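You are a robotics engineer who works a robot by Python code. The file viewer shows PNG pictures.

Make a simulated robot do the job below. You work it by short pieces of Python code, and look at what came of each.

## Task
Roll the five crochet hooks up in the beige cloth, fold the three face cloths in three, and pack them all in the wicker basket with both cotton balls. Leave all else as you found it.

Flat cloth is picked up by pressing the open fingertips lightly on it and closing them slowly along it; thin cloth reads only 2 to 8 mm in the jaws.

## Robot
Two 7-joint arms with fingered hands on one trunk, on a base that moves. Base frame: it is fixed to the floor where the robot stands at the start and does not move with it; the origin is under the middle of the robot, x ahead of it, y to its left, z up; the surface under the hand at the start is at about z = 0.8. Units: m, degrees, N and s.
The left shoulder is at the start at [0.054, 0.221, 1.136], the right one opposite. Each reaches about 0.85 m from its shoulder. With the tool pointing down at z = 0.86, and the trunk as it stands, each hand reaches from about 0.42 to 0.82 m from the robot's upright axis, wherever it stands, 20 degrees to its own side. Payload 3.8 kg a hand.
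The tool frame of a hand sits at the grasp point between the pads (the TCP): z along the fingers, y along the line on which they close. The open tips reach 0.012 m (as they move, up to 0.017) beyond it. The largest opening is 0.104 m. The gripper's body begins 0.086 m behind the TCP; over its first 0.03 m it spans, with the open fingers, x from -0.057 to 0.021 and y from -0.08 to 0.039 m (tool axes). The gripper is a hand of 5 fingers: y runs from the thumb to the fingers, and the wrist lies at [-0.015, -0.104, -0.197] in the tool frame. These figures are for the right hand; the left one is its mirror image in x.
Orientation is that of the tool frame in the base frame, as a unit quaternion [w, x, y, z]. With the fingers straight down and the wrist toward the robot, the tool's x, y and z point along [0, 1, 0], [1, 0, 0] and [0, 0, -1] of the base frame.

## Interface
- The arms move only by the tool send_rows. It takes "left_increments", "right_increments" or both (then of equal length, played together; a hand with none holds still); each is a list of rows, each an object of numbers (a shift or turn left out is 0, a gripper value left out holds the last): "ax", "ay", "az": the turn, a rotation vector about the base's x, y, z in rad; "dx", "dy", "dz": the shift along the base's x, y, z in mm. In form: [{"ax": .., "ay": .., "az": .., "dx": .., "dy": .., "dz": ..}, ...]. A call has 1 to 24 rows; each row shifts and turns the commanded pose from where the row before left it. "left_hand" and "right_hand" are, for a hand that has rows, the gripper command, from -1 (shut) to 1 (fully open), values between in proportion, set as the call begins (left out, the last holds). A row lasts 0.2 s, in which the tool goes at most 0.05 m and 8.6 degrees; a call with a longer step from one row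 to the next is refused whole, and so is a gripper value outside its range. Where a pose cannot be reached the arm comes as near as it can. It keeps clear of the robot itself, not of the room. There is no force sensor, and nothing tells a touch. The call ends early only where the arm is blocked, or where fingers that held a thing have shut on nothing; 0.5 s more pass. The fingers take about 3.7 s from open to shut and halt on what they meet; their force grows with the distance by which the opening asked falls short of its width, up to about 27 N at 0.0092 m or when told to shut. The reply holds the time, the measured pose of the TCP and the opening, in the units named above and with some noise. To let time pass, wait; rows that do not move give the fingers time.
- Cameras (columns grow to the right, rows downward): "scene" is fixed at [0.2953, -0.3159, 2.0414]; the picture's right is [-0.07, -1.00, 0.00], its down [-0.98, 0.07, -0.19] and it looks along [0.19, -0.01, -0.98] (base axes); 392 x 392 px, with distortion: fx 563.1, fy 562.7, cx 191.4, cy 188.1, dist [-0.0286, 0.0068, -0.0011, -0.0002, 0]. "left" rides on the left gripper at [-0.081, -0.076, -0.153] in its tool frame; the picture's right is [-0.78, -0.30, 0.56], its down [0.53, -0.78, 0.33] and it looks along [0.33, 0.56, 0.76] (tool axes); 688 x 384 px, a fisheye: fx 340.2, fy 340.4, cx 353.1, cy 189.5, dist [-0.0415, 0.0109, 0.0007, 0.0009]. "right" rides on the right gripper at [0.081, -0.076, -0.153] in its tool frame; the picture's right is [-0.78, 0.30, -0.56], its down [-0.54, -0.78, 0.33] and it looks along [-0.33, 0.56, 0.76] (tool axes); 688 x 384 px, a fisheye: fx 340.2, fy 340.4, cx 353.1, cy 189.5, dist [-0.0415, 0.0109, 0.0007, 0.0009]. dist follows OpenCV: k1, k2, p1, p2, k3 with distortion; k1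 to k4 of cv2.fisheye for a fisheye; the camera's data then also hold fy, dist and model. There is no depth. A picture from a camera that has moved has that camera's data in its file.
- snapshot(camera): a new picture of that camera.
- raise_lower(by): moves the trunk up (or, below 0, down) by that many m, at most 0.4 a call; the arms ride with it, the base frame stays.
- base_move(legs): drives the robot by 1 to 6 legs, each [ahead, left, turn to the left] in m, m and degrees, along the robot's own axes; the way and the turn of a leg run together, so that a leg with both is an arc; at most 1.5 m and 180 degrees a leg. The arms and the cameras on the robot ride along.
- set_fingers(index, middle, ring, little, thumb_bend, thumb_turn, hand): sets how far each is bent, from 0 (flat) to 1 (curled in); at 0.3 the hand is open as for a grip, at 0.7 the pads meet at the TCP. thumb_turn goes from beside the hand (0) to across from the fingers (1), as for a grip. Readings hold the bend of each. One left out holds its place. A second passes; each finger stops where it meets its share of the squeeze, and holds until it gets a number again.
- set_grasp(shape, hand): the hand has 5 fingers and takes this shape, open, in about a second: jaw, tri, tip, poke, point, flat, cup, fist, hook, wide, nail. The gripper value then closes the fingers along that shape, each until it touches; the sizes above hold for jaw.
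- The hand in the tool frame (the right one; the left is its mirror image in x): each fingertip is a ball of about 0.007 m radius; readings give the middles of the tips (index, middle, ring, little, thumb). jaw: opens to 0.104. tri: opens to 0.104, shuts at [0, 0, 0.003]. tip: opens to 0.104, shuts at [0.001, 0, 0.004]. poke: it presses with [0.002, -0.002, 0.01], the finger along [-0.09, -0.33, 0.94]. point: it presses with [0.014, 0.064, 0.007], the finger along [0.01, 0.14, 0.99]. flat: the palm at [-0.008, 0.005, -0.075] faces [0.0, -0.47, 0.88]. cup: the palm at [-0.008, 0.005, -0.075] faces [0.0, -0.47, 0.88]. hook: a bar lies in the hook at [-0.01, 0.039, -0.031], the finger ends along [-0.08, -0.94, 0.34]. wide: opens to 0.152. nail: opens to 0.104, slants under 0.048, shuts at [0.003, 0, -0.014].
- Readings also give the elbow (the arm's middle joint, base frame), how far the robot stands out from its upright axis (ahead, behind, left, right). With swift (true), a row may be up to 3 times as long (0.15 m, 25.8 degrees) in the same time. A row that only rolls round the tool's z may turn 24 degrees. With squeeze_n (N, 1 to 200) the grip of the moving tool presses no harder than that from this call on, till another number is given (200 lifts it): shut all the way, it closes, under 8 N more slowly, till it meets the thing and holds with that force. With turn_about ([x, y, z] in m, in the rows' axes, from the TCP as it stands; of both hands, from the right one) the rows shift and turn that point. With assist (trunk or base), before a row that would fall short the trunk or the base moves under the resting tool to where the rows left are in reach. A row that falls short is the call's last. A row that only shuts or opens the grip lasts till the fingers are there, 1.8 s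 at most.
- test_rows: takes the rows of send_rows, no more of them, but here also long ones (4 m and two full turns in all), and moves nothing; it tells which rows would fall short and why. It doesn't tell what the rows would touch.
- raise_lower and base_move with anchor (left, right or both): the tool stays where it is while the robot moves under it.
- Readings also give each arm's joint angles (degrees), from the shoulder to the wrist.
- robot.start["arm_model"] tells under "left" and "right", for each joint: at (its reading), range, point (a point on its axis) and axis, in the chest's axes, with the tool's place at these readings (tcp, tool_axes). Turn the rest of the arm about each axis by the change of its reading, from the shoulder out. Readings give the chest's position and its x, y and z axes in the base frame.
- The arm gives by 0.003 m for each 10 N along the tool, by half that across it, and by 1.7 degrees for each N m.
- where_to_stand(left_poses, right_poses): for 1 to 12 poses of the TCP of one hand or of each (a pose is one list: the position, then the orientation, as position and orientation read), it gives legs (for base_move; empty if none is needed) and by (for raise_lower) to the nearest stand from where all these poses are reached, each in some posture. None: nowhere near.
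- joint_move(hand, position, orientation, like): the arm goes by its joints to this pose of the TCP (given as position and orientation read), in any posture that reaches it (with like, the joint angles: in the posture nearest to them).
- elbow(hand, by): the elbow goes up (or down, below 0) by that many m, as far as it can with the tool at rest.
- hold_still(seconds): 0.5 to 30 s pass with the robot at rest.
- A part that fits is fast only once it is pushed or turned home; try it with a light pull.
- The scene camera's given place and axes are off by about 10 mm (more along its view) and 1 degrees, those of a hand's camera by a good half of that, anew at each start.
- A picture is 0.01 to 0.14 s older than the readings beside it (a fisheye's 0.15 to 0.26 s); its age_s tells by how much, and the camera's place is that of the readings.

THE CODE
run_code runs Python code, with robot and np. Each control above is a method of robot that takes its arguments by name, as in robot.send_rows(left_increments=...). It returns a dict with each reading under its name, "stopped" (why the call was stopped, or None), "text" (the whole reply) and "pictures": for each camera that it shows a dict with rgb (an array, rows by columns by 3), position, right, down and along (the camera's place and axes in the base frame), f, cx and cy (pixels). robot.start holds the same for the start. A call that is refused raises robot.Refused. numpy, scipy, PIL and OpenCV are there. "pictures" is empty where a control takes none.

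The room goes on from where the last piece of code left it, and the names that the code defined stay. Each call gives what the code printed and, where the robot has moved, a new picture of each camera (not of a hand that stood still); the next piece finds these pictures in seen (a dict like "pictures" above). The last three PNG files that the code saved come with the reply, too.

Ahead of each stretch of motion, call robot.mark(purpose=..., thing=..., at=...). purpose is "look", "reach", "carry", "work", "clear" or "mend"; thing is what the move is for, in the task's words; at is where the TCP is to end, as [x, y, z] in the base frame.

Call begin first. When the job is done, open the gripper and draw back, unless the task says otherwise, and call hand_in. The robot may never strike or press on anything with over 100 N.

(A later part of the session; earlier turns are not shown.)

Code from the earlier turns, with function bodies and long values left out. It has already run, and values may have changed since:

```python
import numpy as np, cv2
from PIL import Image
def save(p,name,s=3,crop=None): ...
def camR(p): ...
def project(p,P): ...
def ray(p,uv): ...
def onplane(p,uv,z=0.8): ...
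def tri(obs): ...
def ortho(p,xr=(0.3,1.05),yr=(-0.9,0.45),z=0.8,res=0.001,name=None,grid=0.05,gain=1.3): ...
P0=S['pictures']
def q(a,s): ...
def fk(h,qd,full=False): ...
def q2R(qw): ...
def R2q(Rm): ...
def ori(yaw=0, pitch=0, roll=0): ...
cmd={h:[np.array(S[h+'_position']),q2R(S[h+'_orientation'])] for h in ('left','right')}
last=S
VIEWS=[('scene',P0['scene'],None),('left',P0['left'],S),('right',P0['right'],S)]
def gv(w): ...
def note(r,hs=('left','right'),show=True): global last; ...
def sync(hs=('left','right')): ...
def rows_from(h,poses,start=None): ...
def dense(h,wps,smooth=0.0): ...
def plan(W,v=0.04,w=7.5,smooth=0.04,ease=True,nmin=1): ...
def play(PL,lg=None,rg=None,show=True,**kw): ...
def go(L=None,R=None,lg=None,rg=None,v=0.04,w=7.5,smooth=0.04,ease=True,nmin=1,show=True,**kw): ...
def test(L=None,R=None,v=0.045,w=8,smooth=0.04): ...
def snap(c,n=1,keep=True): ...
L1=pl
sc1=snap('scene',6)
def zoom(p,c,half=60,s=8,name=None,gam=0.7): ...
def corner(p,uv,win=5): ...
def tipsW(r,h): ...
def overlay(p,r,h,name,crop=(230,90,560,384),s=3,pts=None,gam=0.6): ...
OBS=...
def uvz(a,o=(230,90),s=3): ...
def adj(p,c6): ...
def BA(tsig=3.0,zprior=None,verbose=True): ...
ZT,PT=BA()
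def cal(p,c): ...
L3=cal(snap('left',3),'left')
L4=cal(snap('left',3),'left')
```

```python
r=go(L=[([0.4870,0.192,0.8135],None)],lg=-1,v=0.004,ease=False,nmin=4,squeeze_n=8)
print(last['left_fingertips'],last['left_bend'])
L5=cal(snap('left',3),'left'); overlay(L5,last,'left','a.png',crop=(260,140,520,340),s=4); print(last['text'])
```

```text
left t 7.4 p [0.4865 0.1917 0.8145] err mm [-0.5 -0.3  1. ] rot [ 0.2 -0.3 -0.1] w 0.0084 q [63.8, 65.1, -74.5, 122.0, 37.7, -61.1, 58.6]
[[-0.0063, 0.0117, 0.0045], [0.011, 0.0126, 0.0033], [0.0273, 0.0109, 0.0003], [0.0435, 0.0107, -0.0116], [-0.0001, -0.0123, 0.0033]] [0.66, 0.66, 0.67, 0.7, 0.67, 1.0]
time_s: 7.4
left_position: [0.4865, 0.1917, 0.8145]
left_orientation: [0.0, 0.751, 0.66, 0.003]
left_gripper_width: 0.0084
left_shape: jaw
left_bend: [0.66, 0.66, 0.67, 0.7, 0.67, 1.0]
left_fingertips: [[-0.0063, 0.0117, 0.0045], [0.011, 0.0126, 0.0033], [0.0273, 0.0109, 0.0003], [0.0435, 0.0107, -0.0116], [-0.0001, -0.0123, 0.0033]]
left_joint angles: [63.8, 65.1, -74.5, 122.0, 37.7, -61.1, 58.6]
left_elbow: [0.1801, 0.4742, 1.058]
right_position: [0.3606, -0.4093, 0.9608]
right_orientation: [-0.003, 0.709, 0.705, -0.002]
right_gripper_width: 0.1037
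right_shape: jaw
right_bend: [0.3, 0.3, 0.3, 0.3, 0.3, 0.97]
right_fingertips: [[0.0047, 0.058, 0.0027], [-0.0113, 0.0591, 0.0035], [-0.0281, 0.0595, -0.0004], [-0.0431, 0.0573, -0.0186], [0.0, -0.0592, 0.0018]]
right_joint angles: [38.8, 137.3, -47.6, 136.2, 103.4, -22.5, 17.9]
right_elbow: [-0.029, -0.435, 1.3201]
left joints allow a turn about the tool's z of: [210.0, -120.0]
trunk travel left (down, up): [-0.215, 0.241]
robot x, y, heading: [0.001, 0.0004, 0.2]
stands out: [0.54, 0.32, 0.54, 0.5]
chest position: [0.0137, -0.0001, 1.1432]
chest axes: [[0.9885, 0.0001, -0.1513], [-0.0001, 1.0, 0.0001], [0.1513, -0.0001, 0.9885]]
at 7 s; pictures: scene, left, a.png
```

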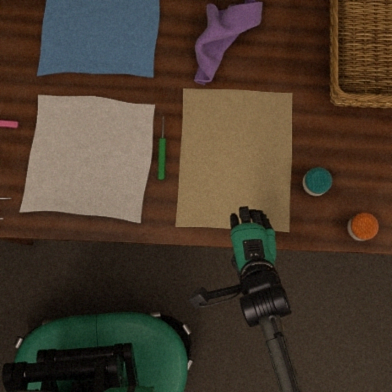

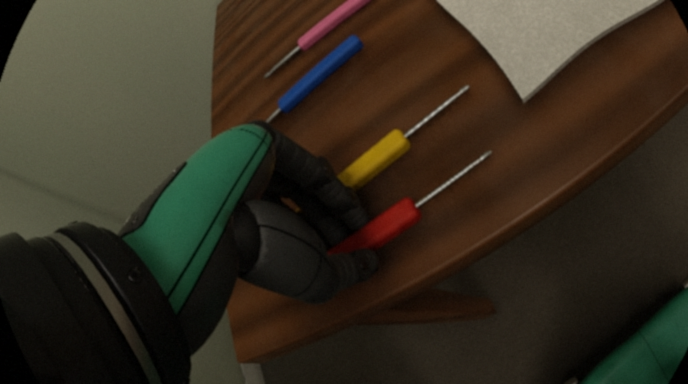

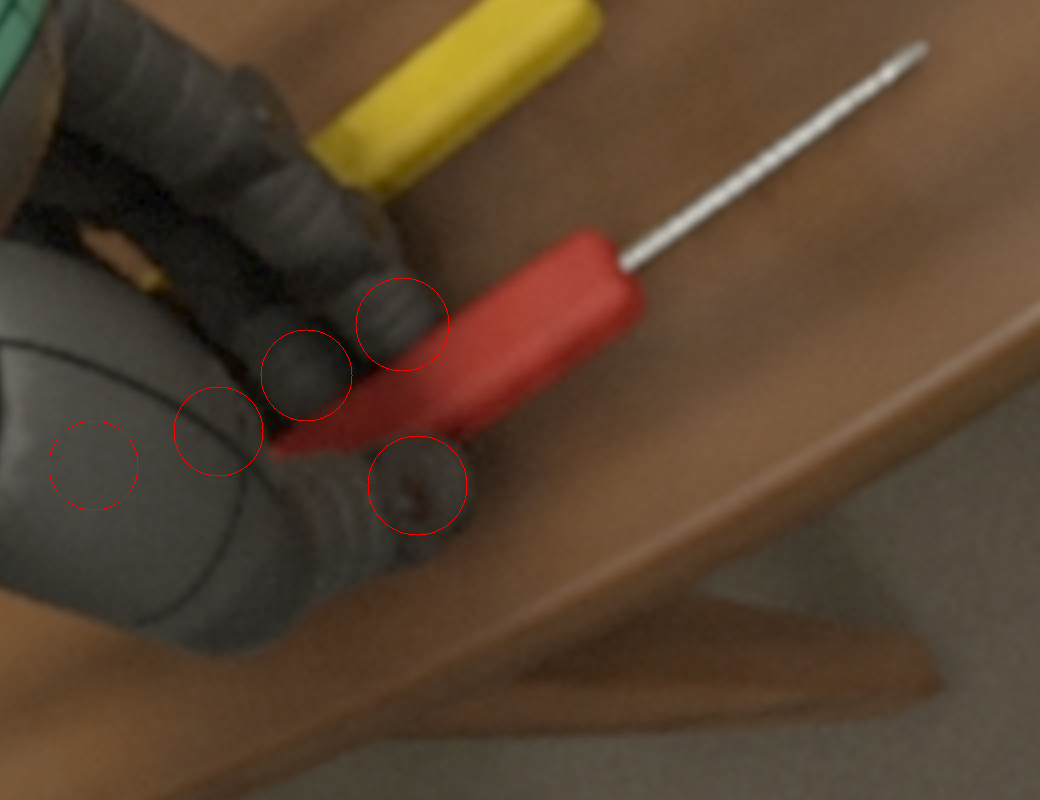

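```python
print([(i,v[0]) for i,v in enumerate(VIEWS)])
for n,uv in [('redtip',(500.3,162.5)),('redroot',(421,215)),('yeltip',(472,88.5)),('yelroot',(407,140)),('wNL',(525.4,103.2))]: OBS[n][1].append((6,uv))
ZT,PT=BA(zprior=(0.802,0.0007))
for n in PT: print(n,np.round(PT[n],4))
print('floor thing',onplane(P0['right'],[(365,382)],0.0),onplane(P0['right'],[(50,155)],0.0), onplane(L1,[(503,314)],0.0))
robot.mark(purpose='carry',thing='red crochet hook',at=[0.495,-0.42,0.815])
r=play({'left':[(np.array([0.487,0.192,z]),cmd['left'][1]) for z in (0.821,0.829,0.845)]+[(np.array([0.488,0.188,0.868]),cmd['left'][1]),(np.array([0.49,0.18,0.88]),cmd['left'][1])]})
print(last['left_fingertips'])
L6=cal(snap('left',3),'left'); overlay(L6,last,'left','a.png',crop=(260,100,560,340),s=4)
```

```text
[(0, 'scene'), (1, 'left'), (2, 'right'), (3, 'left'), (4, 'scene'), (5, 'left'), (6, 'left'), (7, 'left'), (8, 'left')]
tip 5 0 [1.1 0.2]; tip 5 1 [ 1.9 -0.3]; tip 5 4 [-1.3  1.1]; tip 3 0 [ 0.6 -0.2]; tip 3 1 [0.7 1.2]; tip 3 4 [-1.7  1.7]; tip 1 0 [-0.5  0.6]; tip 1 1 [ 0.6 -0.2]; tip 1 4 [-1.6 -2.3]; tip 2 0 [-0.4  3.4]; tip 2 1 [-1.6  1.2]; tip 2 4 [-0.1 -0.4]; 
zt 0.8015875611538688 +- 0.0007246901870929497 cost 16.685632732568713
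scene [ 0.2  3.3 -3.7] [ 0.68  0.27 -1.06]
left [ 0.4  5.4 -9.9] [ 0.02  0.01 -0.49]
right [-3.  -0.1 -8.1] [-0.5   0.22 -0.07]
1 [-0.6  0.7 -0.5] [ 0.09  0.07 -0.  ]
2 [ 0.4 -1.6 -0.8] [-0.13 -0.02 -0.  ]
3 [ 1.2 -0.9 -0.3] [-0.08 -0.03 -0.  ]
5 [0.  0.  0.3] [-0.02 -0.03 -0.  ]
6 [-0.2 -0.1 -0.5] [-0.02 -0.01 -0.02]
wNL [0.4903 0.063  0.8041]
wFL [0.7603 0.0103 0.8052]
wNR [ 0.4433 -0.2052  0.8045]
wFR [ 0.7128 -0.2574  0.8048]
bNL [0.8073 0.0115 0.8047]
bNR [ 0.7795 -0.2585  0.8043]
gNL [ 0.4278 -0.2816  0.8024]
gFL [ 0.746  -0.3246  0.8025]
gNR [ 0.3943 -0.5301  0.8024]
redtip [0.4719 0.0997 0.807 ]
redroot [0.4788 0.1519 0.8071]
yeltip [0.5225 0.0792 0.807 ]
yelroot [0.5257 0.1322 0.8072]
pinktip [0.7174 0.2034 0.8071]
greentip [ 0.6831 -0.2744  0.8069]
tabFL [1.1733 0.2444 0.8012]
floor thing [[ 0.35191542 -1.15982442  0.        ]] [[0.50013294 0.25627393 0.        ]] [[0.50629878 0.26520215 0.        ]]
left t 8.9 p [0.4895 0.1801 0.88  ] err mm [-0.5  0.1  0. ] rot [ 0.1 -0.1  0. ] w 0.0084 q [69.5, 64.3, -69.4, 125.2, 46.4, -69.5, 56.0]
[[-0.0065, 0.0123, 0.0042], [0.011, 0.0126, 0.0033], [0.0273, 0.0109, 0.0003], [0.0435, 0.0107, -0.0116], [-0.0015, -0.0138, 0.0031]]
at 9 s; pictures: scene, left, a.png
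```

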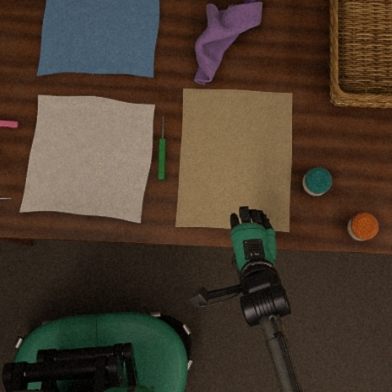

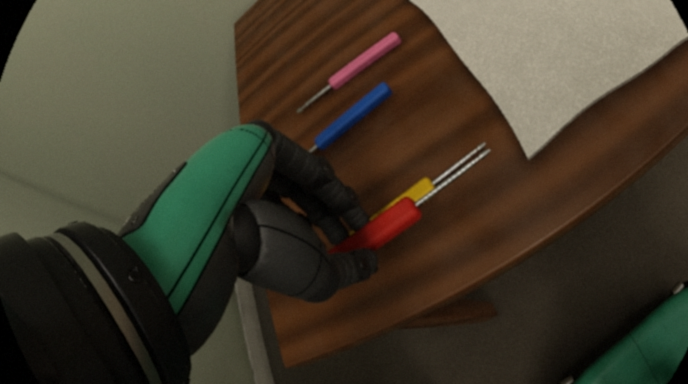

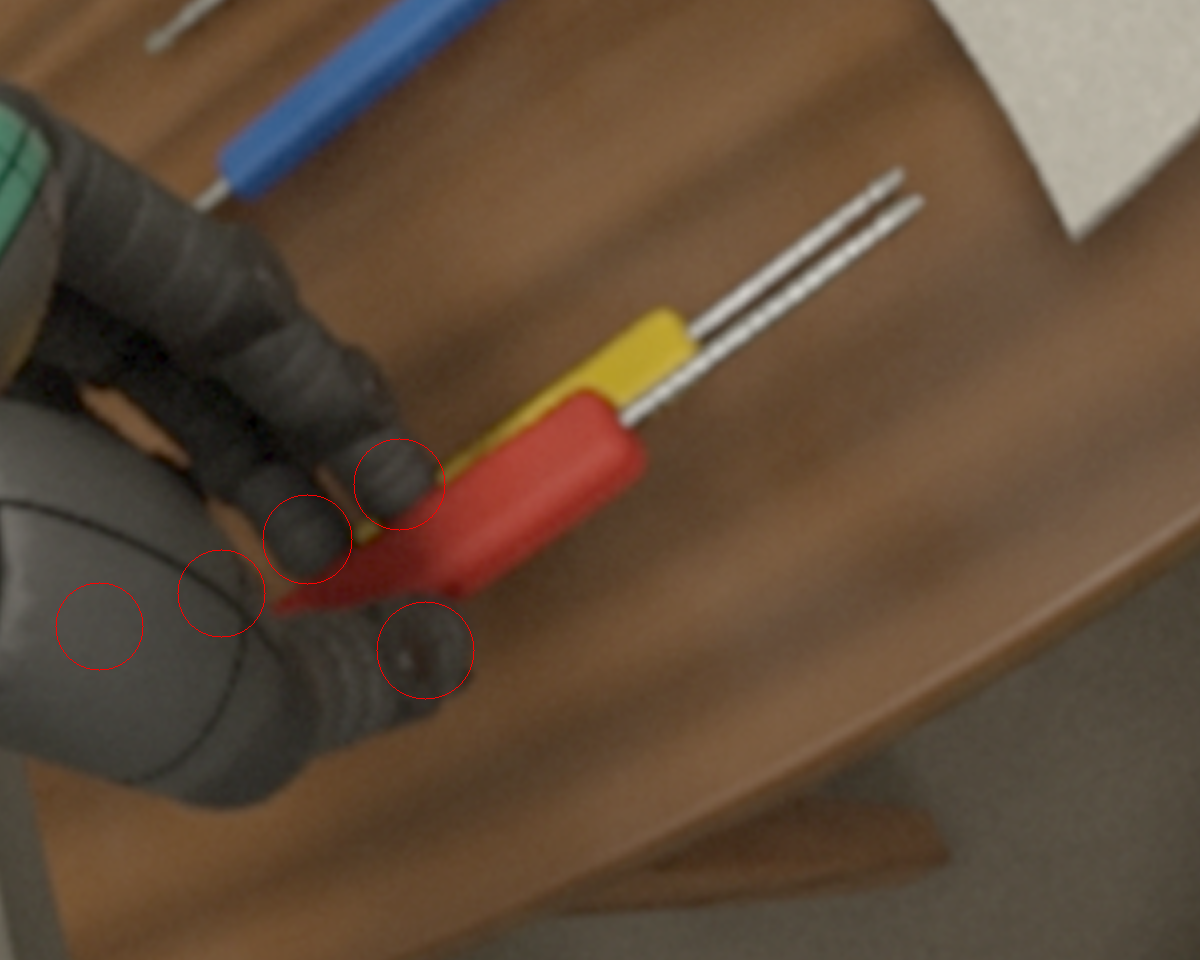

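```python
TY=-7.7
U=np.array([np.cos(np.radians(TY)),np.sin(np.radians(TY)),0]); V=np.array([-U[1],U[0],0]); O=np.array([0.411,-0.406,0.802])
def T(u,v,h): return O+u*U+v*V+np.array([0,0,h])
def Ti(P):
    d=np.atleast_2d(P)-O; return np.squeeze(np.c_[d@U,d@V,d[:,2]])
def tor(yaw=0,pitch=0,roll=0): return ori(TY+yaw,pitch,roll)
def intool(p,r,h,uvs,zt=0.0075):
    Rt=q2R(r[h+'_orientation']); c=(p['position']-np.array(r[h+'_position']))@Rt; d=ray(p,uvs)@Rt
    return c+d*((zt-c[2])/d[:,2])[:,None]
a=intool(L6,last,'left',[(490,149.5),(415.5,204)]); print(a,np.degrees(np.arctan2(a[0,1]-a[1,1],a[1,0]-a[0,0])))
def tortho(p,ur=(-0.1,0.45),vr=(-0.25,0.25),h=0.0,res=0.0005,name=None,grid=0.05,gain=1.4,marks=None):
    us=np.arange(ur[1],ur[0],-res); vs=np.arange(vr[1],vr[0],-res)
    A,B=np.meshgrid(us,vs,indexing='ij')
    uv=project(p,O+A.reshape(-1,1)*U+B.reshape(-1,1)*V+[0,0,h]).astype(np.float32)
    im=cv2.remap(p['rgb'],uv[:,0].reshape(A.shape),uv[:,1].reshape(A.shape),cv2.INTER_CUBIC)
    im=np.clip(im*gain,0,255).astype(np.uint8); ov=im.copy()
    gu=np.arange(np.ceil(ur[0]/grid-1e-6)*grid,ur[1],grid); gw=np.arange(np.ceil(vr[0]/grid-1e-6)*grid,vr[1],grid)
    for x in gu: r_=int(round((ur[1]-x)/res)); cv2.line(ov,(0,r_),(im.shape[1],r_),(255,255,255),1)
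    for y in gw: c=int(round((vr[1]-y)/res)); cv2.line(ov,(c,0),(c,im.shape[0]),(255,255,255),1)
    im=cv2.addWeighted(im,0.78,ov,0.22,0)
    for x in gu: r_=int(round((ur[1]-x)/res)); cv2.putText(im,'%.2f'%x,(2,r_-2),0,0.42,(255,255,0),1)
    for y in gw: c=int(round((vr[1]-y)/res)); cv2.putText(im,'%.2f'%y,(c-18,12),0,0.42,(0,255,255),1)
    if marks is not None:
        for m in marks: cv2.drawMarker(im,(int((vr[1]-m[1])/res),int((ur[1]-m[0])/res)),(255,0,0),cv2.MARKER_CROSS,12,1)
    if name: Image.fromarray(im).save(name)
    return im
r=robot.base_move(legs=[[0.062,-0.347,-7.9]]); note(r); sync(); print(r['robot x, y, heading'],r['chest position'])
r=go(L=[(T(0.111,0.004,0.045),tor(-2))])
L7=cal(snap('left',3),'left'); tortho(L7,name='a.png',ur=(-0.08,0.36)); 
```

```text
[[-0.09312763  0.00547414  0.0075    ]
 [-0.04110804  0.00314301  0.0075    ]] 2.5658589421399665
left t 11.6 p [ 0.5486 -0.2327  0.88  ] err mm [  58.6 -412.7    0. ] rot [ 0.1 -0.1 -7.9] w 0.0095 q [69.4, 64.3, -69.4, 125.2, 46.4, -69.5, 56.0]
right t 11.6 p [ 0.3398 -0.7988  0.9599] err mm [ -20.8 -389.7   -1. ] rot [-0.   0.  -7.9] w 0.1037 q [38.7, 137.3, -47.6, 136.2, 103.4, -22.4, 17.9]
[0.0367, -0.3439, -7.8] [0.0527, -0.3464, 1.1431]
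left t 13.2 p [ 0.5218 -0.4159  0.8472] err mm [0.3 1.  0.2] rot [-0.  -0.2 -0.2] w 0.0095 q [70.5, 27.2, -77.4, 110.9, 30.1, -88.5, 75.3]
at 13 s; pictures: scene, right, left, a.png
```

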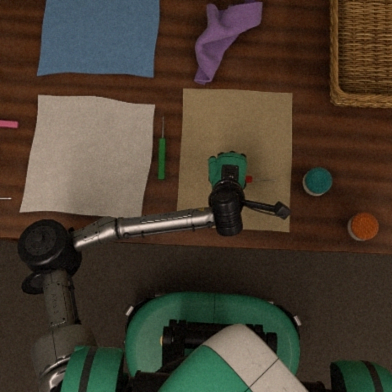

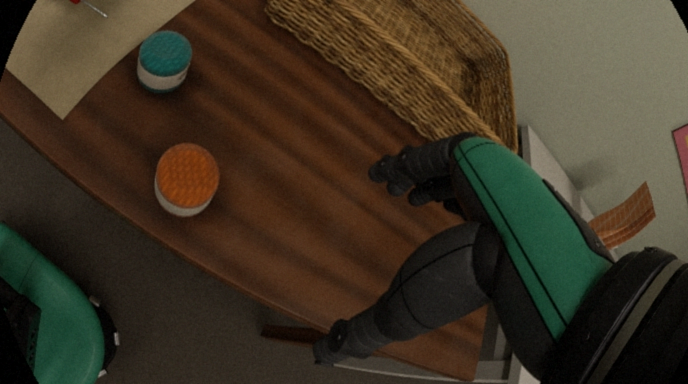

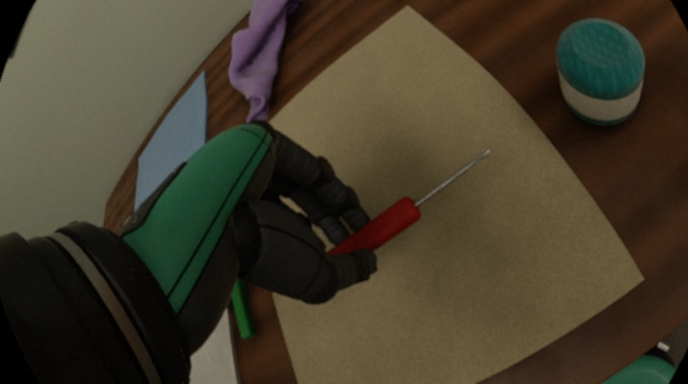

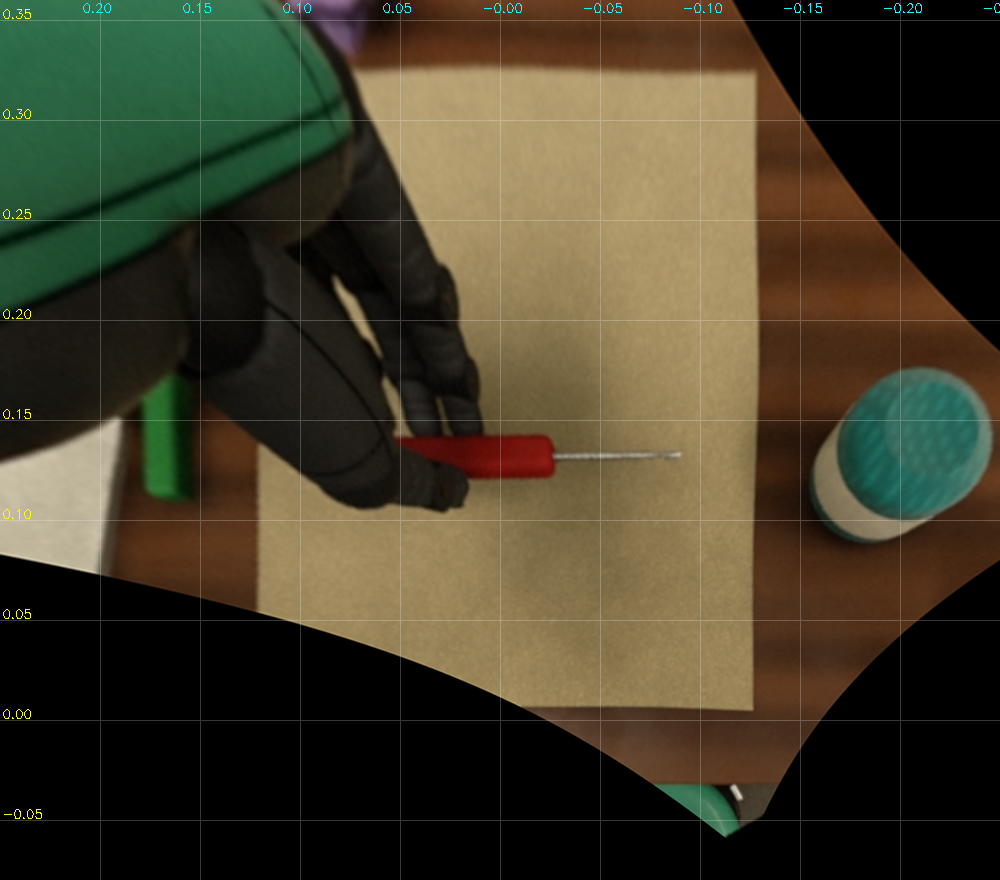

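```python
r=play({'left':[(T(0.112,0.004,h),tor(-2.5)) for h in (0.035,0.025,0.019,0.016)]})
print(last['left_fingertips'])
```

```text
left t 14.2 p [ 0.5229 -0.4158  0.818 ] err mm [ 0.4  1.2 -0. ] rot [-0.  -0.2  0.2] w 0.0095 q [67.9, 27.2, -79.2, 108.9, 27.0, -85.4, 75.9]
[[-0.0054, 0.0126, 0.0043], [0.011, 0.0126, 0.0033], [0.0273, 0.0109, 0.0003], [0.0435, 0.0107, -0.0116], [0.0001, -0.0131, 0.0034]]
at 14 s; pictures: scene, left
```

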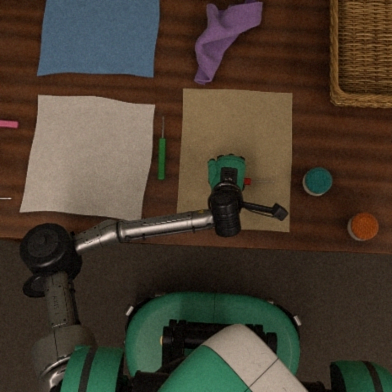

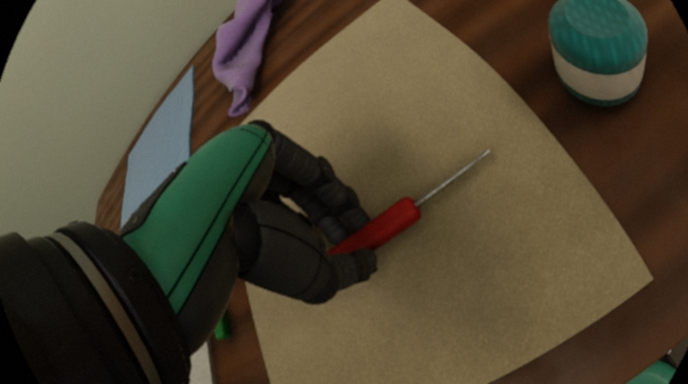

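```python
SC=cal(sc1,'scene')
g=onplane(SC,[(160.7,179),(162,138),(163,115.8)],0.8075); print(Ti(g))
gr,ge=Ti(g[1]),Ti(g[0]); gd=(ge-gr)/np.linalg.norm(ge-gr); gp=gr+0.041*gd; gyaw=np.degrees(np.arctan2(-gd[1],-gd[0])); print(gp,gyaw)
robot.mark(purpose='clear',thing='red crochet hook',at=list(T(0.112,0.004,0.05)))
r=play({'left':[(T(0.112,0.004,h),tor(-2.5)) for h in (0.0155,0.0155,0.0155,0.022,0.036)]},lg=gv(0.025),show=False)
robot.mark(purpose='reach',thing='green crochet hook',at=list(T(gp[0],gp[1],0.014)))
r=go(L=[(T(0.118,0.02,0.065),tor(-12)),(T(gp[0]-0.005,gp[1]-0.02,0.065),tor(-80)),(T(gp[0],gp[1],0.035),tor(-90+gyaw))],w=8.2)
L8=cal(snap('left',3),'left'); tortho(L8,name='a.png',ur=(0.0,0.32),vr=(-0.12,0.3),h=0.0055,marks=[Ti(t) for t in tipsW(last,'left')]); overlay(L8,last,'left','b.png',crop=(260,100,560,340),s=4)
```

```text
[[0.10441529 0.16332299 0.0055    ]
 [0.19912956 0.16588174 0.0055    ]
 [0.25150319 0.16662738 0.0055    ]]
[0.15814452 0.16477451 0.0055    ] 1.5474929423023247
left t 19.5 p [ 0.5894 -0.2632  0.8371] err mm [-0.4  0.7  0.1] rot [-0.2  0.1 -0.3] w 0.0227 q [71.2, 46.2, -67.1, 82.5, 103.5, -70.1, -61.8]
at 19 s; pictures: scene, left, a.png, b.png
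```

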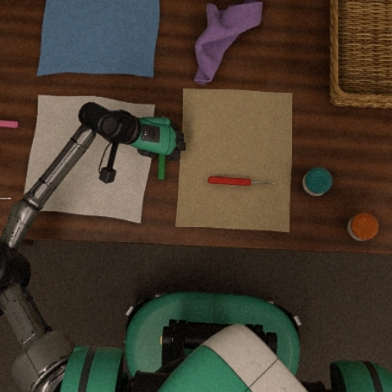

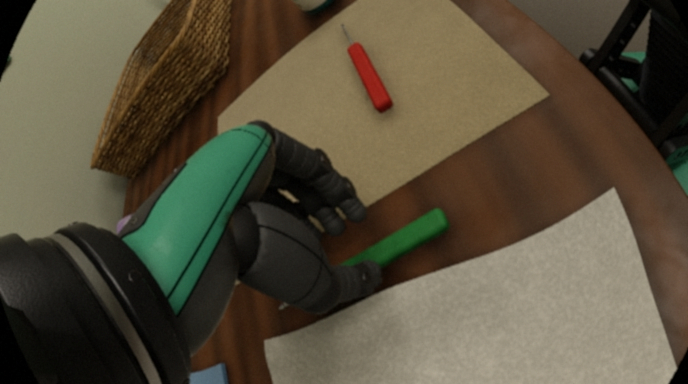

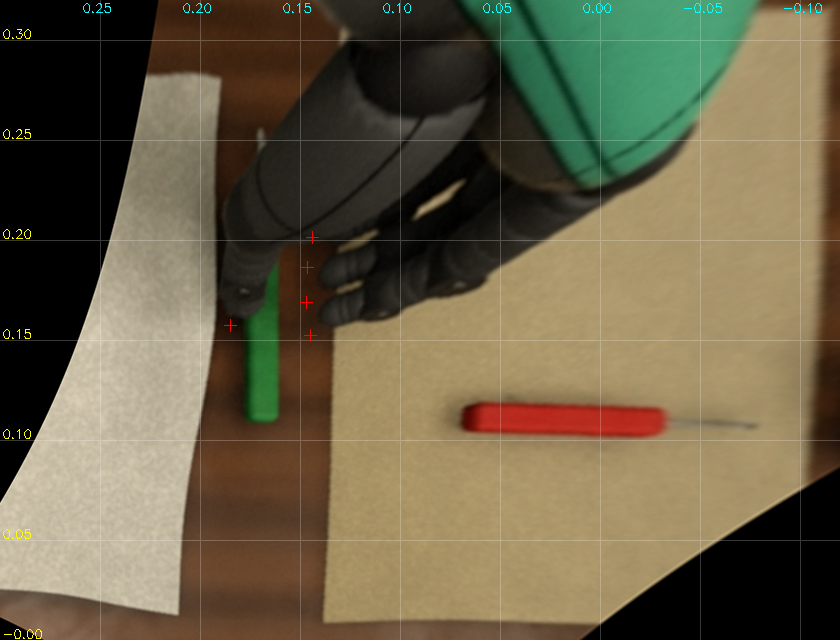

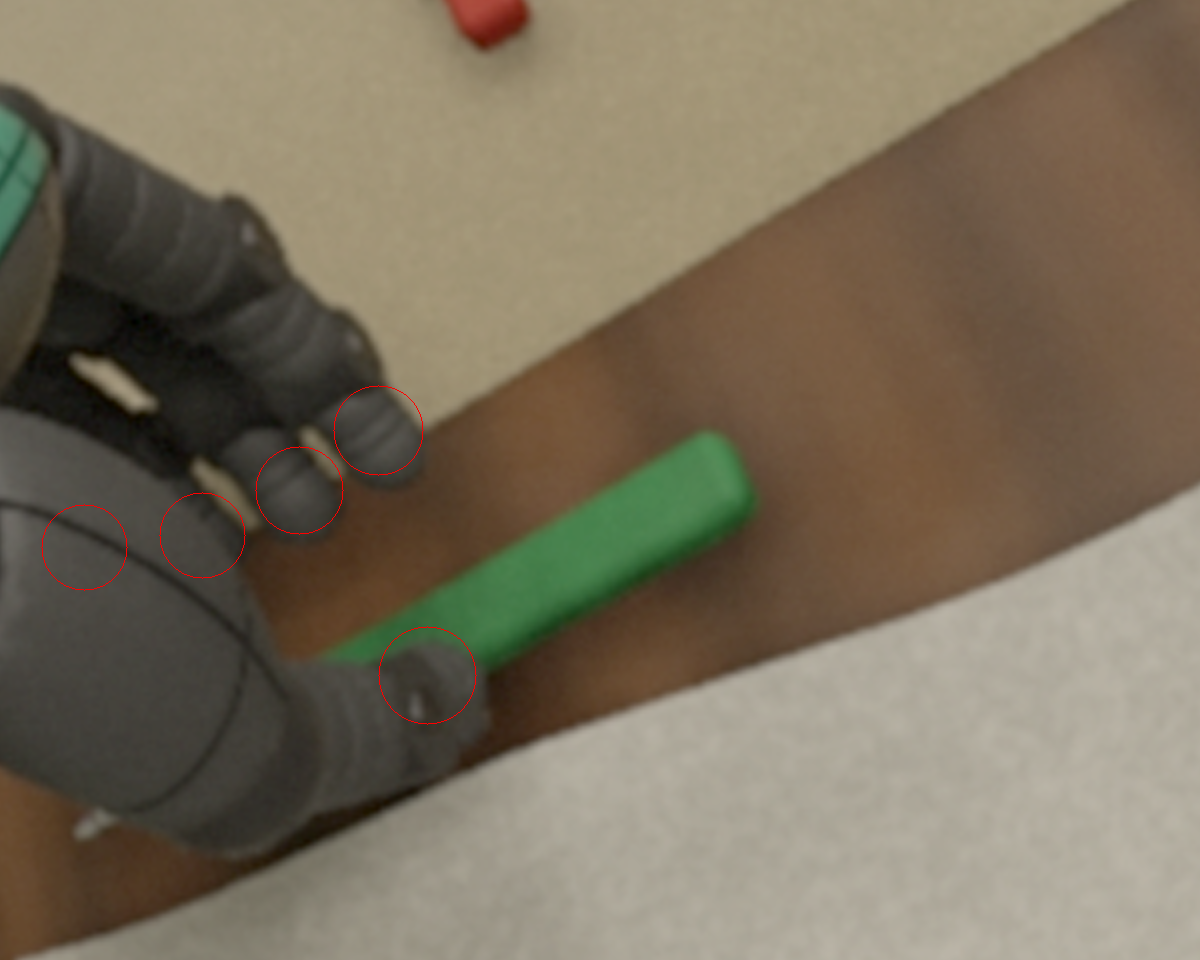

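```python
def down(h,u,v,Q,hs,**kw): return play({h:[(T(u,v,z),Q) for z in hs]},**kw)
Q=tor(-89.7)
r=play({'left':[(T(0.162,0.168,0.026),Q),(T(0.163,0.1685,0.018),Q),(T(0.163,0.1685,0.0135),Q)]})
e=last['left_position'][2]-cmd['left'][0][2]
if e<0.0005: r=down('left',0.163,0.1685,Q,[0.0115])
print(last['left_fingertips'])
```

```text
left t 20.3 p [ 0.5953 -0.2597  0.8161] err mm [0.2 1.2 0.6] rot [-0.1  0.1  0.1] w 0.0227 q [71.0, 44.8, -69.2, 78.7, 104.6, -69.1, -65.9]
[[-0.0058, 0.0204, 0.0042], [0.0106, 0.0191, 0.0037], [0.0283, 0.02, 0.0002], [0.043, 0.0225, -0.0121], [-0.0001, -0.0196, 0.0025]]
at 20 s; pictures: scene, left
```

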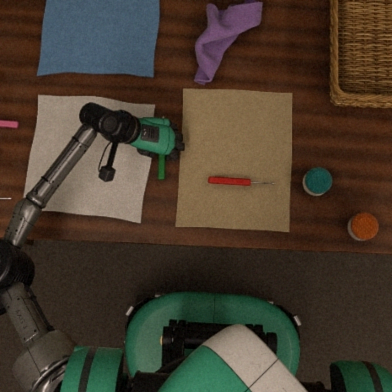

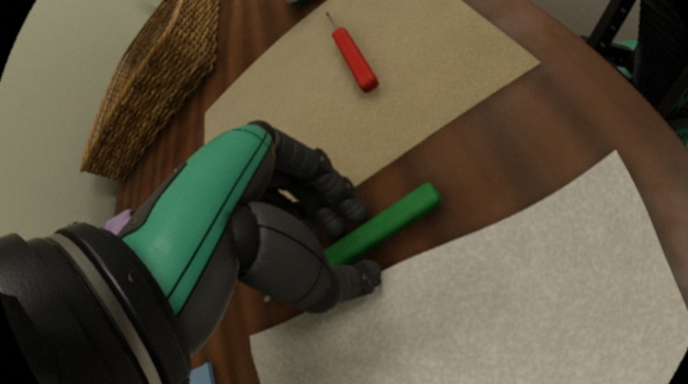

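```python
r=down('left',0.163,0.1685,Q,[0.0125,0.012,0.012,0.012],lg=-1,squeeze_n=8); print(last['left_fingertips'])
robot.mark(purpose='carry',thing='green crochet hook',at=list(T(0.097,-0.004,0.023)))
if 0.005<last['left_gripper_width']<0.016:
    r=down('left',0.163,0.1685,Q,[0.019,0.028])
    L9=cal(snap('left',2),'left'); overlay(L9,last,'left','b.png',crop=(260,100,560,340),s=4)
```

```text
left t 21.6 p [ 0.5956 -0.2592  0.8158] err mm [0.5 1.7 1.8] rot [0.  0.  0.1] w 0.0081 q [71.0, 44.8, -69.2, 78.6, 104.4, -69.1, -65.9]
[[-0.0056, 0.0119, 0.0041], [0.0112, 0.012, 0.003], [0.028, 0.0086, 0.0004], [0.0437, 0.0083, -0.0121], [-0.0002, -0.0134, 0.0038]]
left t 22.6 p [ 0.5953 -0.2588  0.8301] err mm [0.2 2.1 0.1] rot [-0.1  0.1  0.1] w 0.0089 q [71.9, 45.4, -68.4, 79.8, 104.6, -70.3, -64.6]
at 23 s; pictures: scene, left, b.png
```

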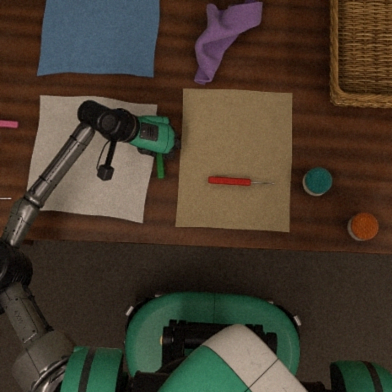

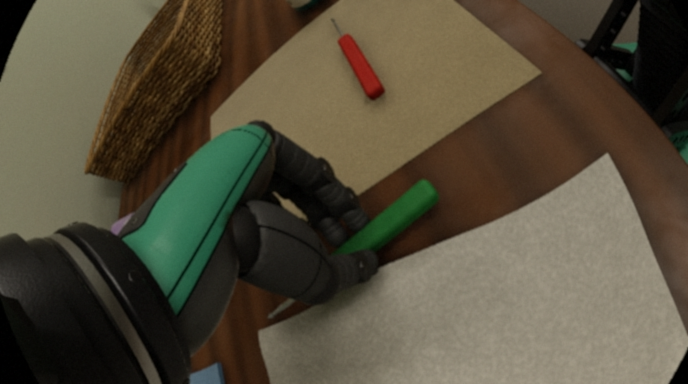

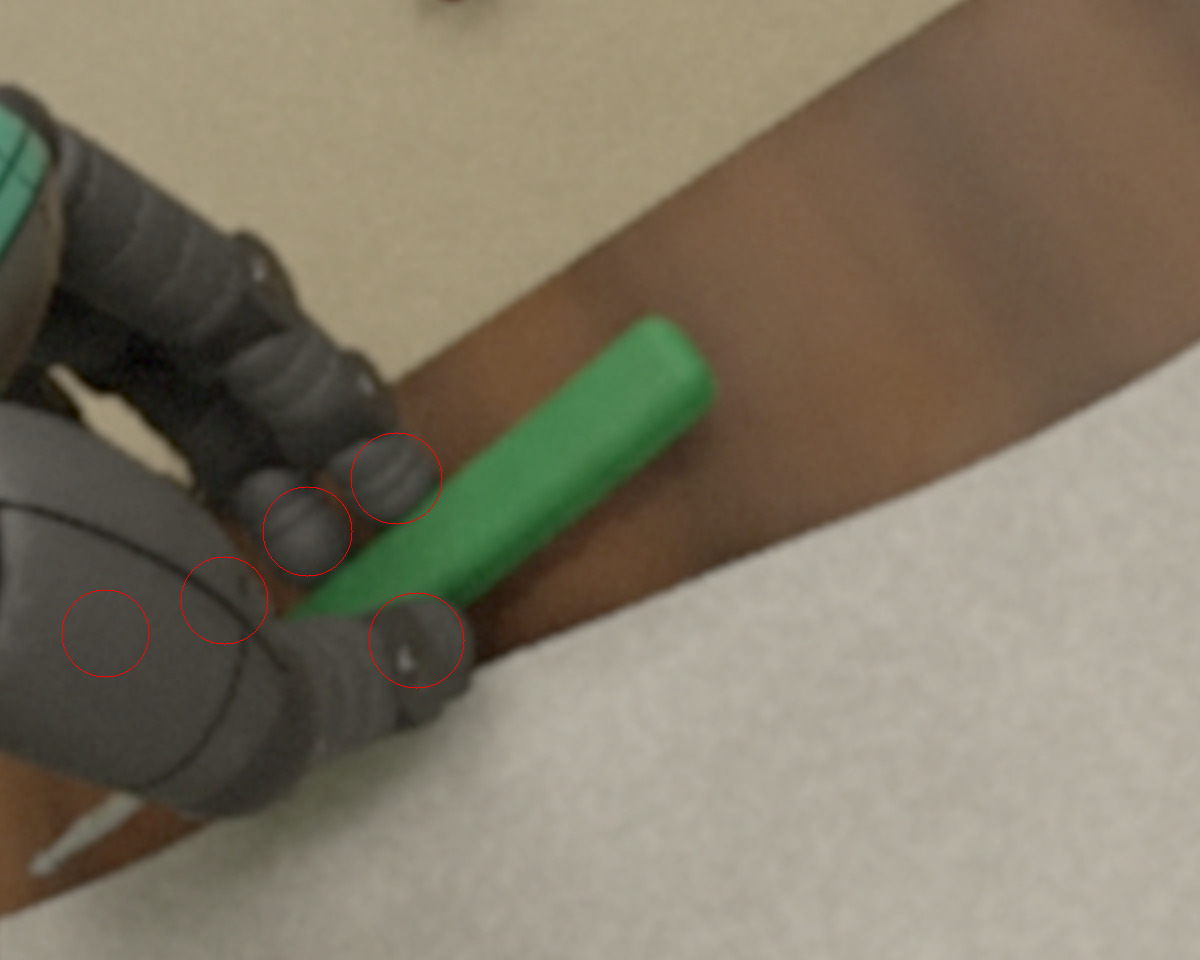

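```python
a=intool(L9,last,'left',[(430.5,188.5),(268,318)],0.008); print(a,np.degrees(np.arctan2(a[0,1]-a[1,1],a[1,0]-a[0,0])))
sync(('left',))
r=go(L=[(T(0.160,0.155,0.06),tor(-82)),(T(0.10,0.02,0.06),tor(-10,-12)),(T(0.094,-0.004,0.040),tor(-2.5,-15))],w=8.2)
L10=cal(snap('left',3),'left'); tortho(L10,name='a.png',ur=(0.0,0.2),vr=(-0.15,0.15),h=0.0065,res=0.0003,grid=0.02,marks=[Ti(t) for t in tipsW(last,'left')]); overlay(L10,last,'left','b.png',crop=(260,100,560,340),s=4)
```

```text
[[-0.05215179  0.00484286  0.008     ]
 [ 0.09076888 -0.01482294  0.008     ]] 7.834663817631263
left t 25.5 p [ 0.5038 -0.4235  0.8422] err mm [ 0.2 -0.9  0.2] rot [-0.1  0.   0.1] w 0.0089 q [60.1, 27.2, -78.8, 118.8, 4.8, -90.1, 78.9]
at 25 s; pictures: scene, left, a.png, b.png
```

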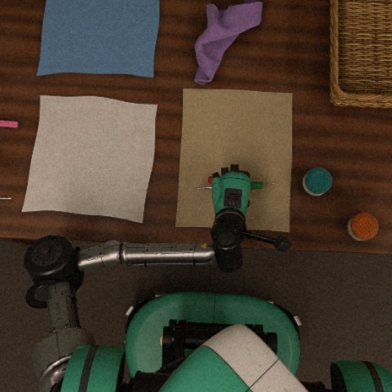

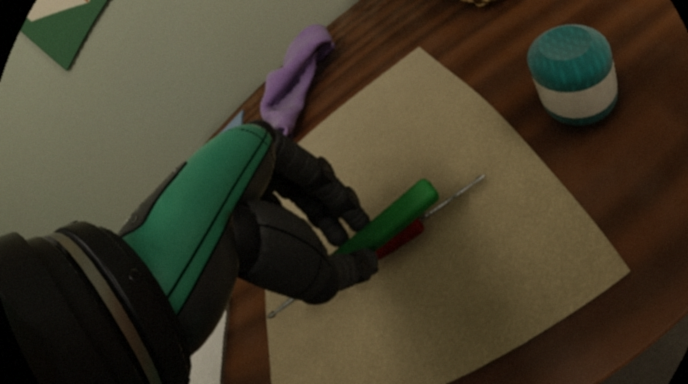

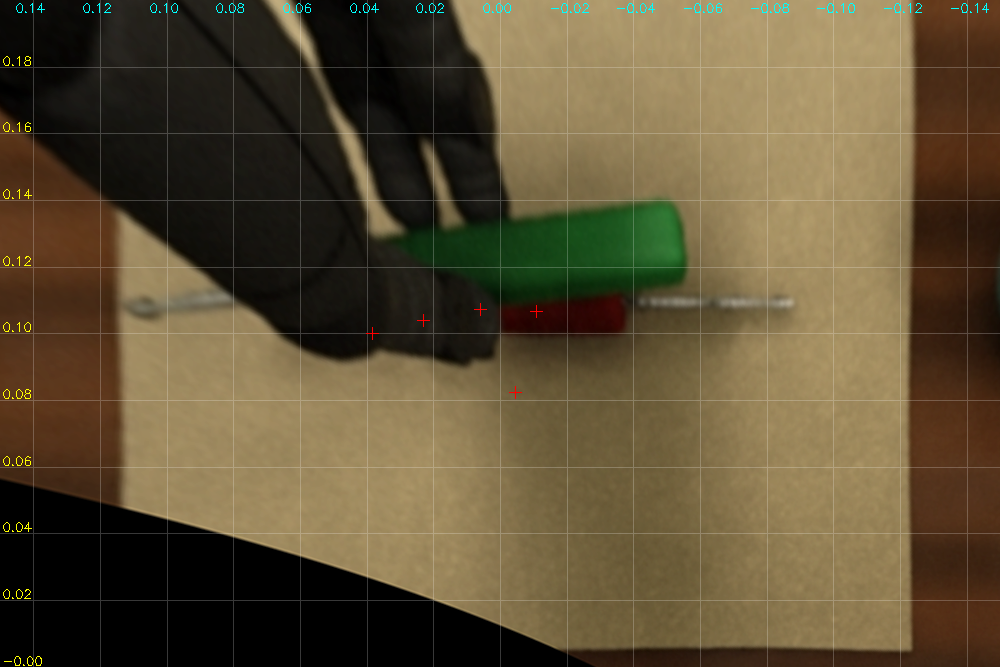

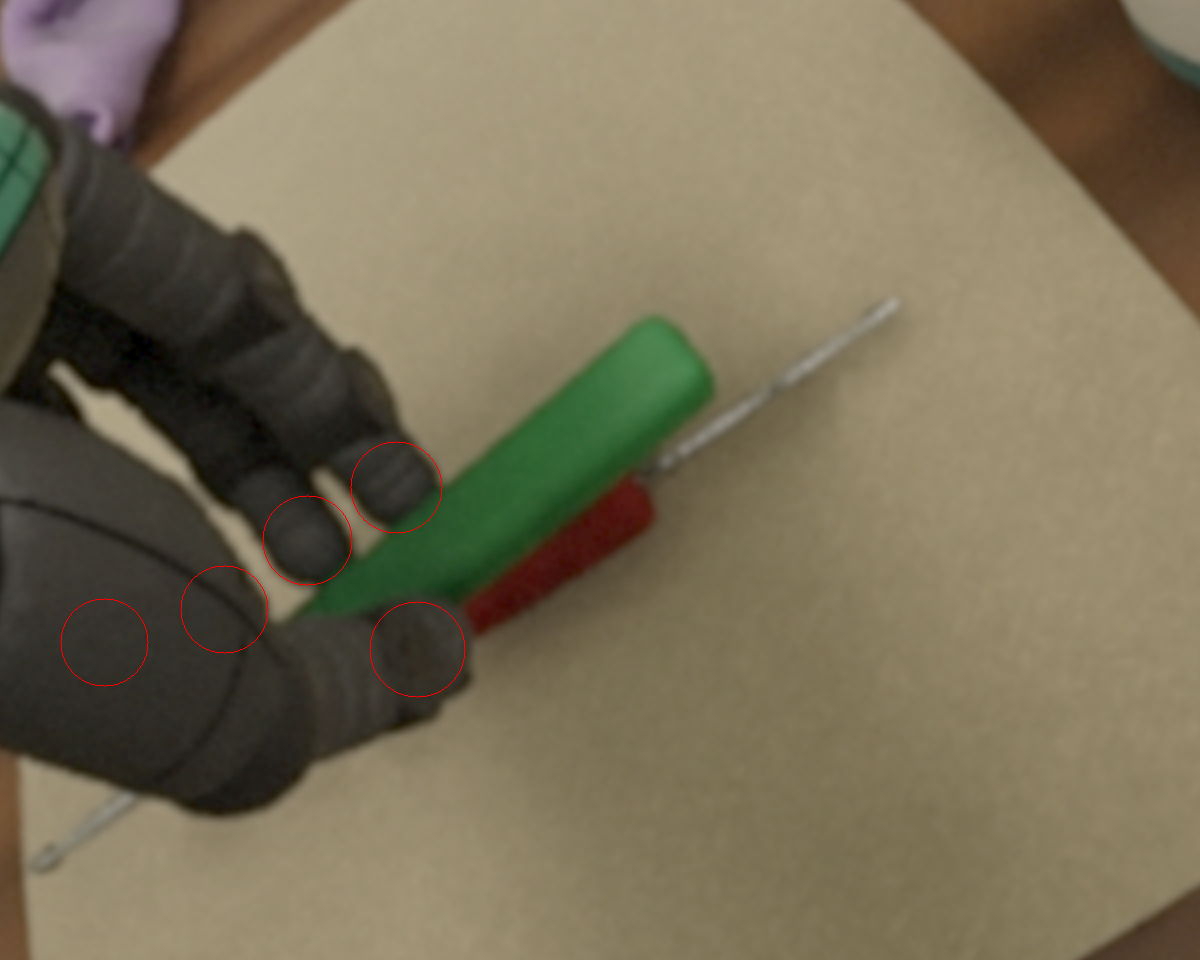

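```python
Q=tor(-7.5,-15)
r=play({'left':[(T(0.093,-0.003,0.033),tor(-5.5,-15)),(T(0.0925,-0.003,0.026),Q),(T(0.0925,-0.003,0.0225),Q)]})
robot.mark(purpose='clear',thing='green crochet hook',at=list(T(0.092,0,0.06)))
r=play({'left':[(T(0.0925,-0.003,h),Q) for h in (0.0225,0.0225,0.0225,0.028,0.042)]},lg=gv(0.026),show=False)
L1c=cal(L1,'left')
HK={}
for nm,a,b in [('yel',(385.5,256.5),(468.5,201.5)),('blue',(425,109),(358,158)),('pink',(432.5,58.5),(369.5,101))]:
    E,Rr=Ti(onplane(L1c,[a,b],0.8075)); d=(E-Rr)/np.linalg.norm(E-Rr); HK[nm]=(Rr+0.041*d,np.degrees(np.arctan(-d[0]/d[1]))); print(nm,E,Rr,HK[nm])
p,yw=HK['yel']
robot.mark(purpose='reach',thing='yellow crochet hook',at=list(T(p[0],p[1],0.014)))
r=go(L=[(T(0.09,0.04,0.07),tor(-5,-10)),(T(p[0],p[1]-0.05,0.07),tor(yw)),(T(p[0],p[1],0.036),tor(yw))],v=0.046)
def look(h,ur,vr,hh=0.0055,res=0.0003,name='a.png',grid=0.02,n=3):
    p=cal(snap(h,n),h); tortho(p,name=name,ur=ur,vr=vr,h=hh,res=res,grid=grid,marks=[Ti(t) for t in tipsW(last,h)]); return p
L11=look('left',(p[0]-0.06,p[0]+0.22),(p[1]-0.14,p[1]+0.12))
s=cal(snap('scene',4),'scene'); tortho(s,name='b.png',ur=(-0.05,0.2),vr=(-0.15,0.15),h=0.006,res=0.0004,grid=0.02)
```

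```text
left t 26.3 p [ 0.5023 -0.4225  0.8246] err mm [ 0.  -1.1  0.1] rot [ 0.1 -0.  -0. ] w 0.0089 q [59.0, 30.0, -80.2, 118.9, 4.3, -83.4, 76.8]
yel [0.03474528 0.64427491 0.0055    ] [0.04088761 0.55037374 0.0055    ] (array([0.03821141, 0.5912863 , 0.0055    ]), np.float64(3.74253986499154))
blue [0.15810857 0.54200345 0.0055    ] [0.15434109 0.63483027 0.0055    ] (array([0.15600375, 0.593864  , 0.0055    ]), np.float64(2.324138486484204))
pink [0.21660978 0.50087227 0.0055    ] [0.21873804 0.59381583 0.0055    ] (array([0.21779945, 0.55282657, 0.0055    ]), np.float64(-1.3117515412647431))
left t 32.1 p [0.5283 0.1744 0.8376] err mm [ 0.2 -0.4 -0.4] rot [ 0.   0.2 -0.2] w 0.0273 q [53.6, 105.6, -72.2, 96.3, 106.7, -26.6, -11.4]
at 32 s; pictures: scene, left, a.png, b.png
```

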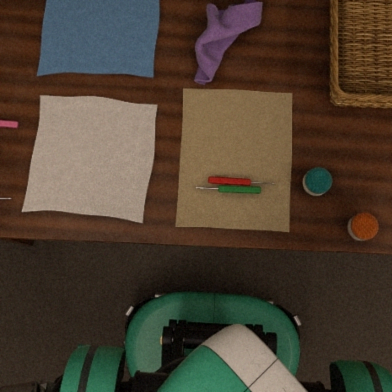

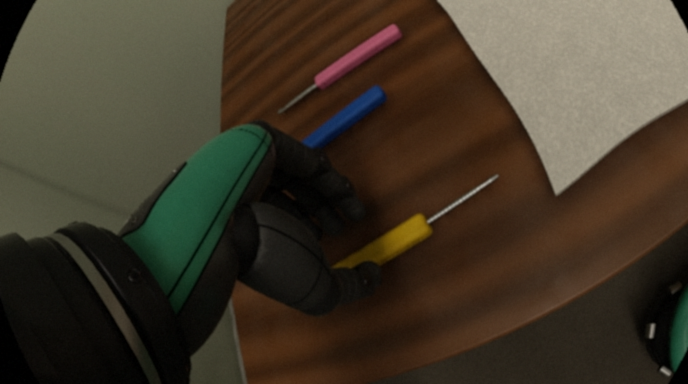

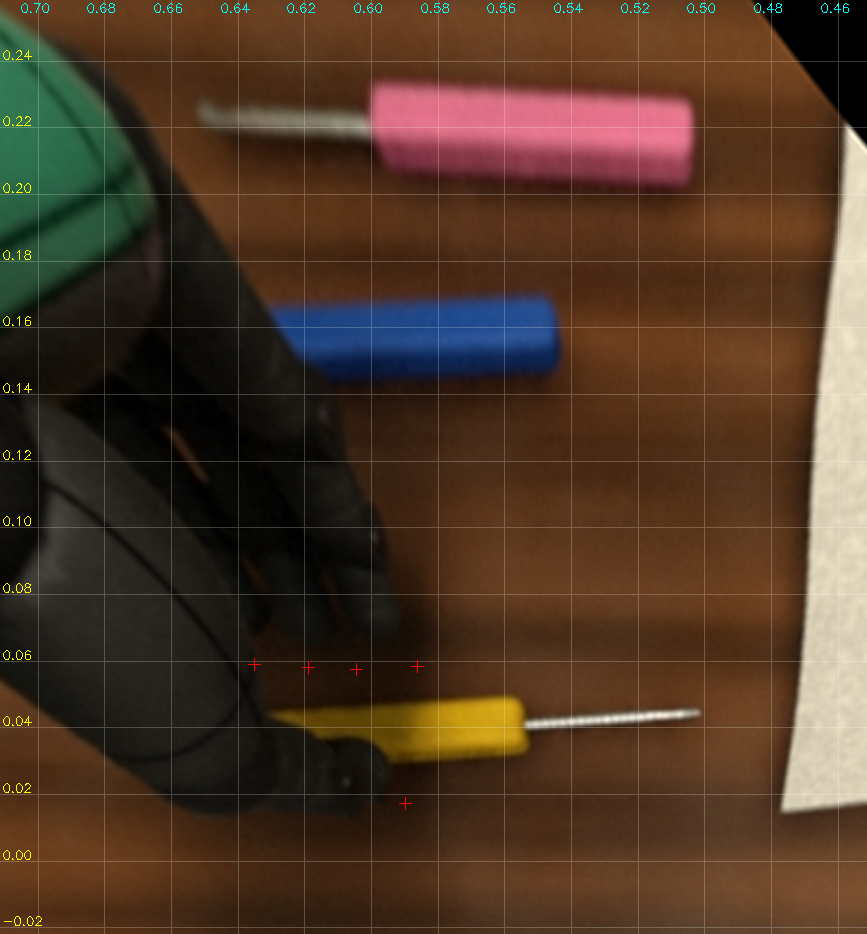

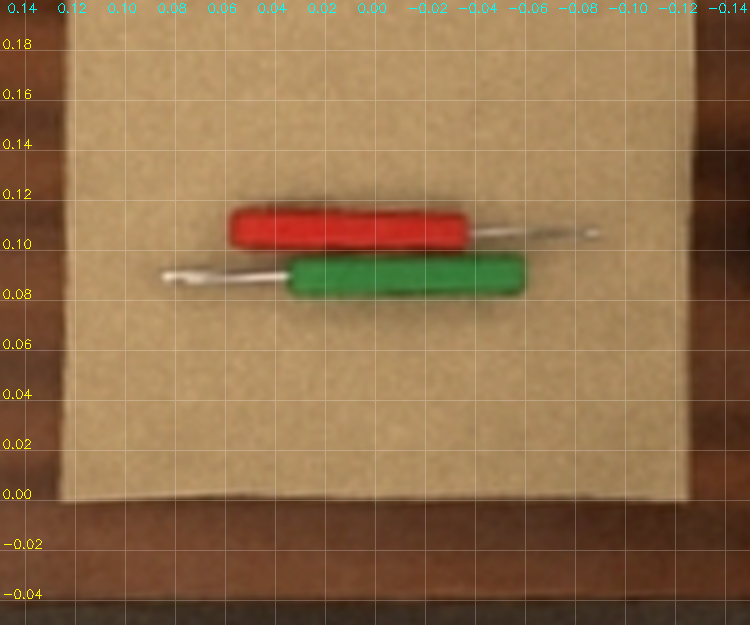

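```python
def pickhook(u,v,yaw):
    Q=tor(yaw)
    down('left',u,v,Q,[0.026,0.018,0.0135])
    e=last['left_position'][2]-cmd['left'][0][2]
    hh=0.0125 if e>0.0004 else 0.0115
    down('left',u,v,Q,[hh]*4,lg=-1,squeeze_n=8); print(last['left_fingertips'])
    return 0.005<last['left_gripper_width']<0.016
ok=pickhook(0.0383,0.595,4.0)
if ok:
    robot.mark(purpose='carry',thing='yellow crochet hook',at=list(T(0.075,0.004,0.023)))
    down('left',0.0383,0.595,tor(4),[0.019,0.028],show=False)
    r=go(L=[(T(0.04,0.58,0.07),tor(4)),(T(0.075,0.04,0.07),tor(-2,-12)),(T(0.075,0.004,0.040),tor(-3,-15))],v=0.046)
    L12=look('left',(0.0,0.2),(-0.15,0.15),0.0065); overlay(L12,last,'left','b.png',crop=(260,100,560,340),s=4)
```

```text
left t 32.9 p [0.5296 0.1774 0.8161] err mm [ 0.9 -1.1  0.6] rot [ 0.1  0.1 -0.3] w 0.0273 q [52.8, 103.4, -74.1, 94.2, 107.3, -24.0, -12.9]
left t 34.2 p [0.5288 0.1773 0.8162] err mm [ 0.1 -1.2  1.7] rot [ 0.1  0.1 -0.3] w 0.0124 q [52.8, 103.5, -74.2, 94.3, 107.4, -23.8, -13.0]
[[-0.0055, 0.0116, 0.0041], [0.0107, 0.0121, 0.0038], [0.0273, 0.0103, 0.0011], [0.0413, 0.0088, -0.0116], [-0.0002, -0.0147, 0.0038]]
left t 38.5 p [ 0.4854 -0.4128  0.8421] err mm [-0.5 -0.7  0.1] rot [ 0.2 -0.1  0.1] w 0.0113 q [59.2, 29.3, -79.9, 123.2, 3.7, -92.1, 79.6]
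at 39 s; pictures: scene, left, a.png, b.png
```

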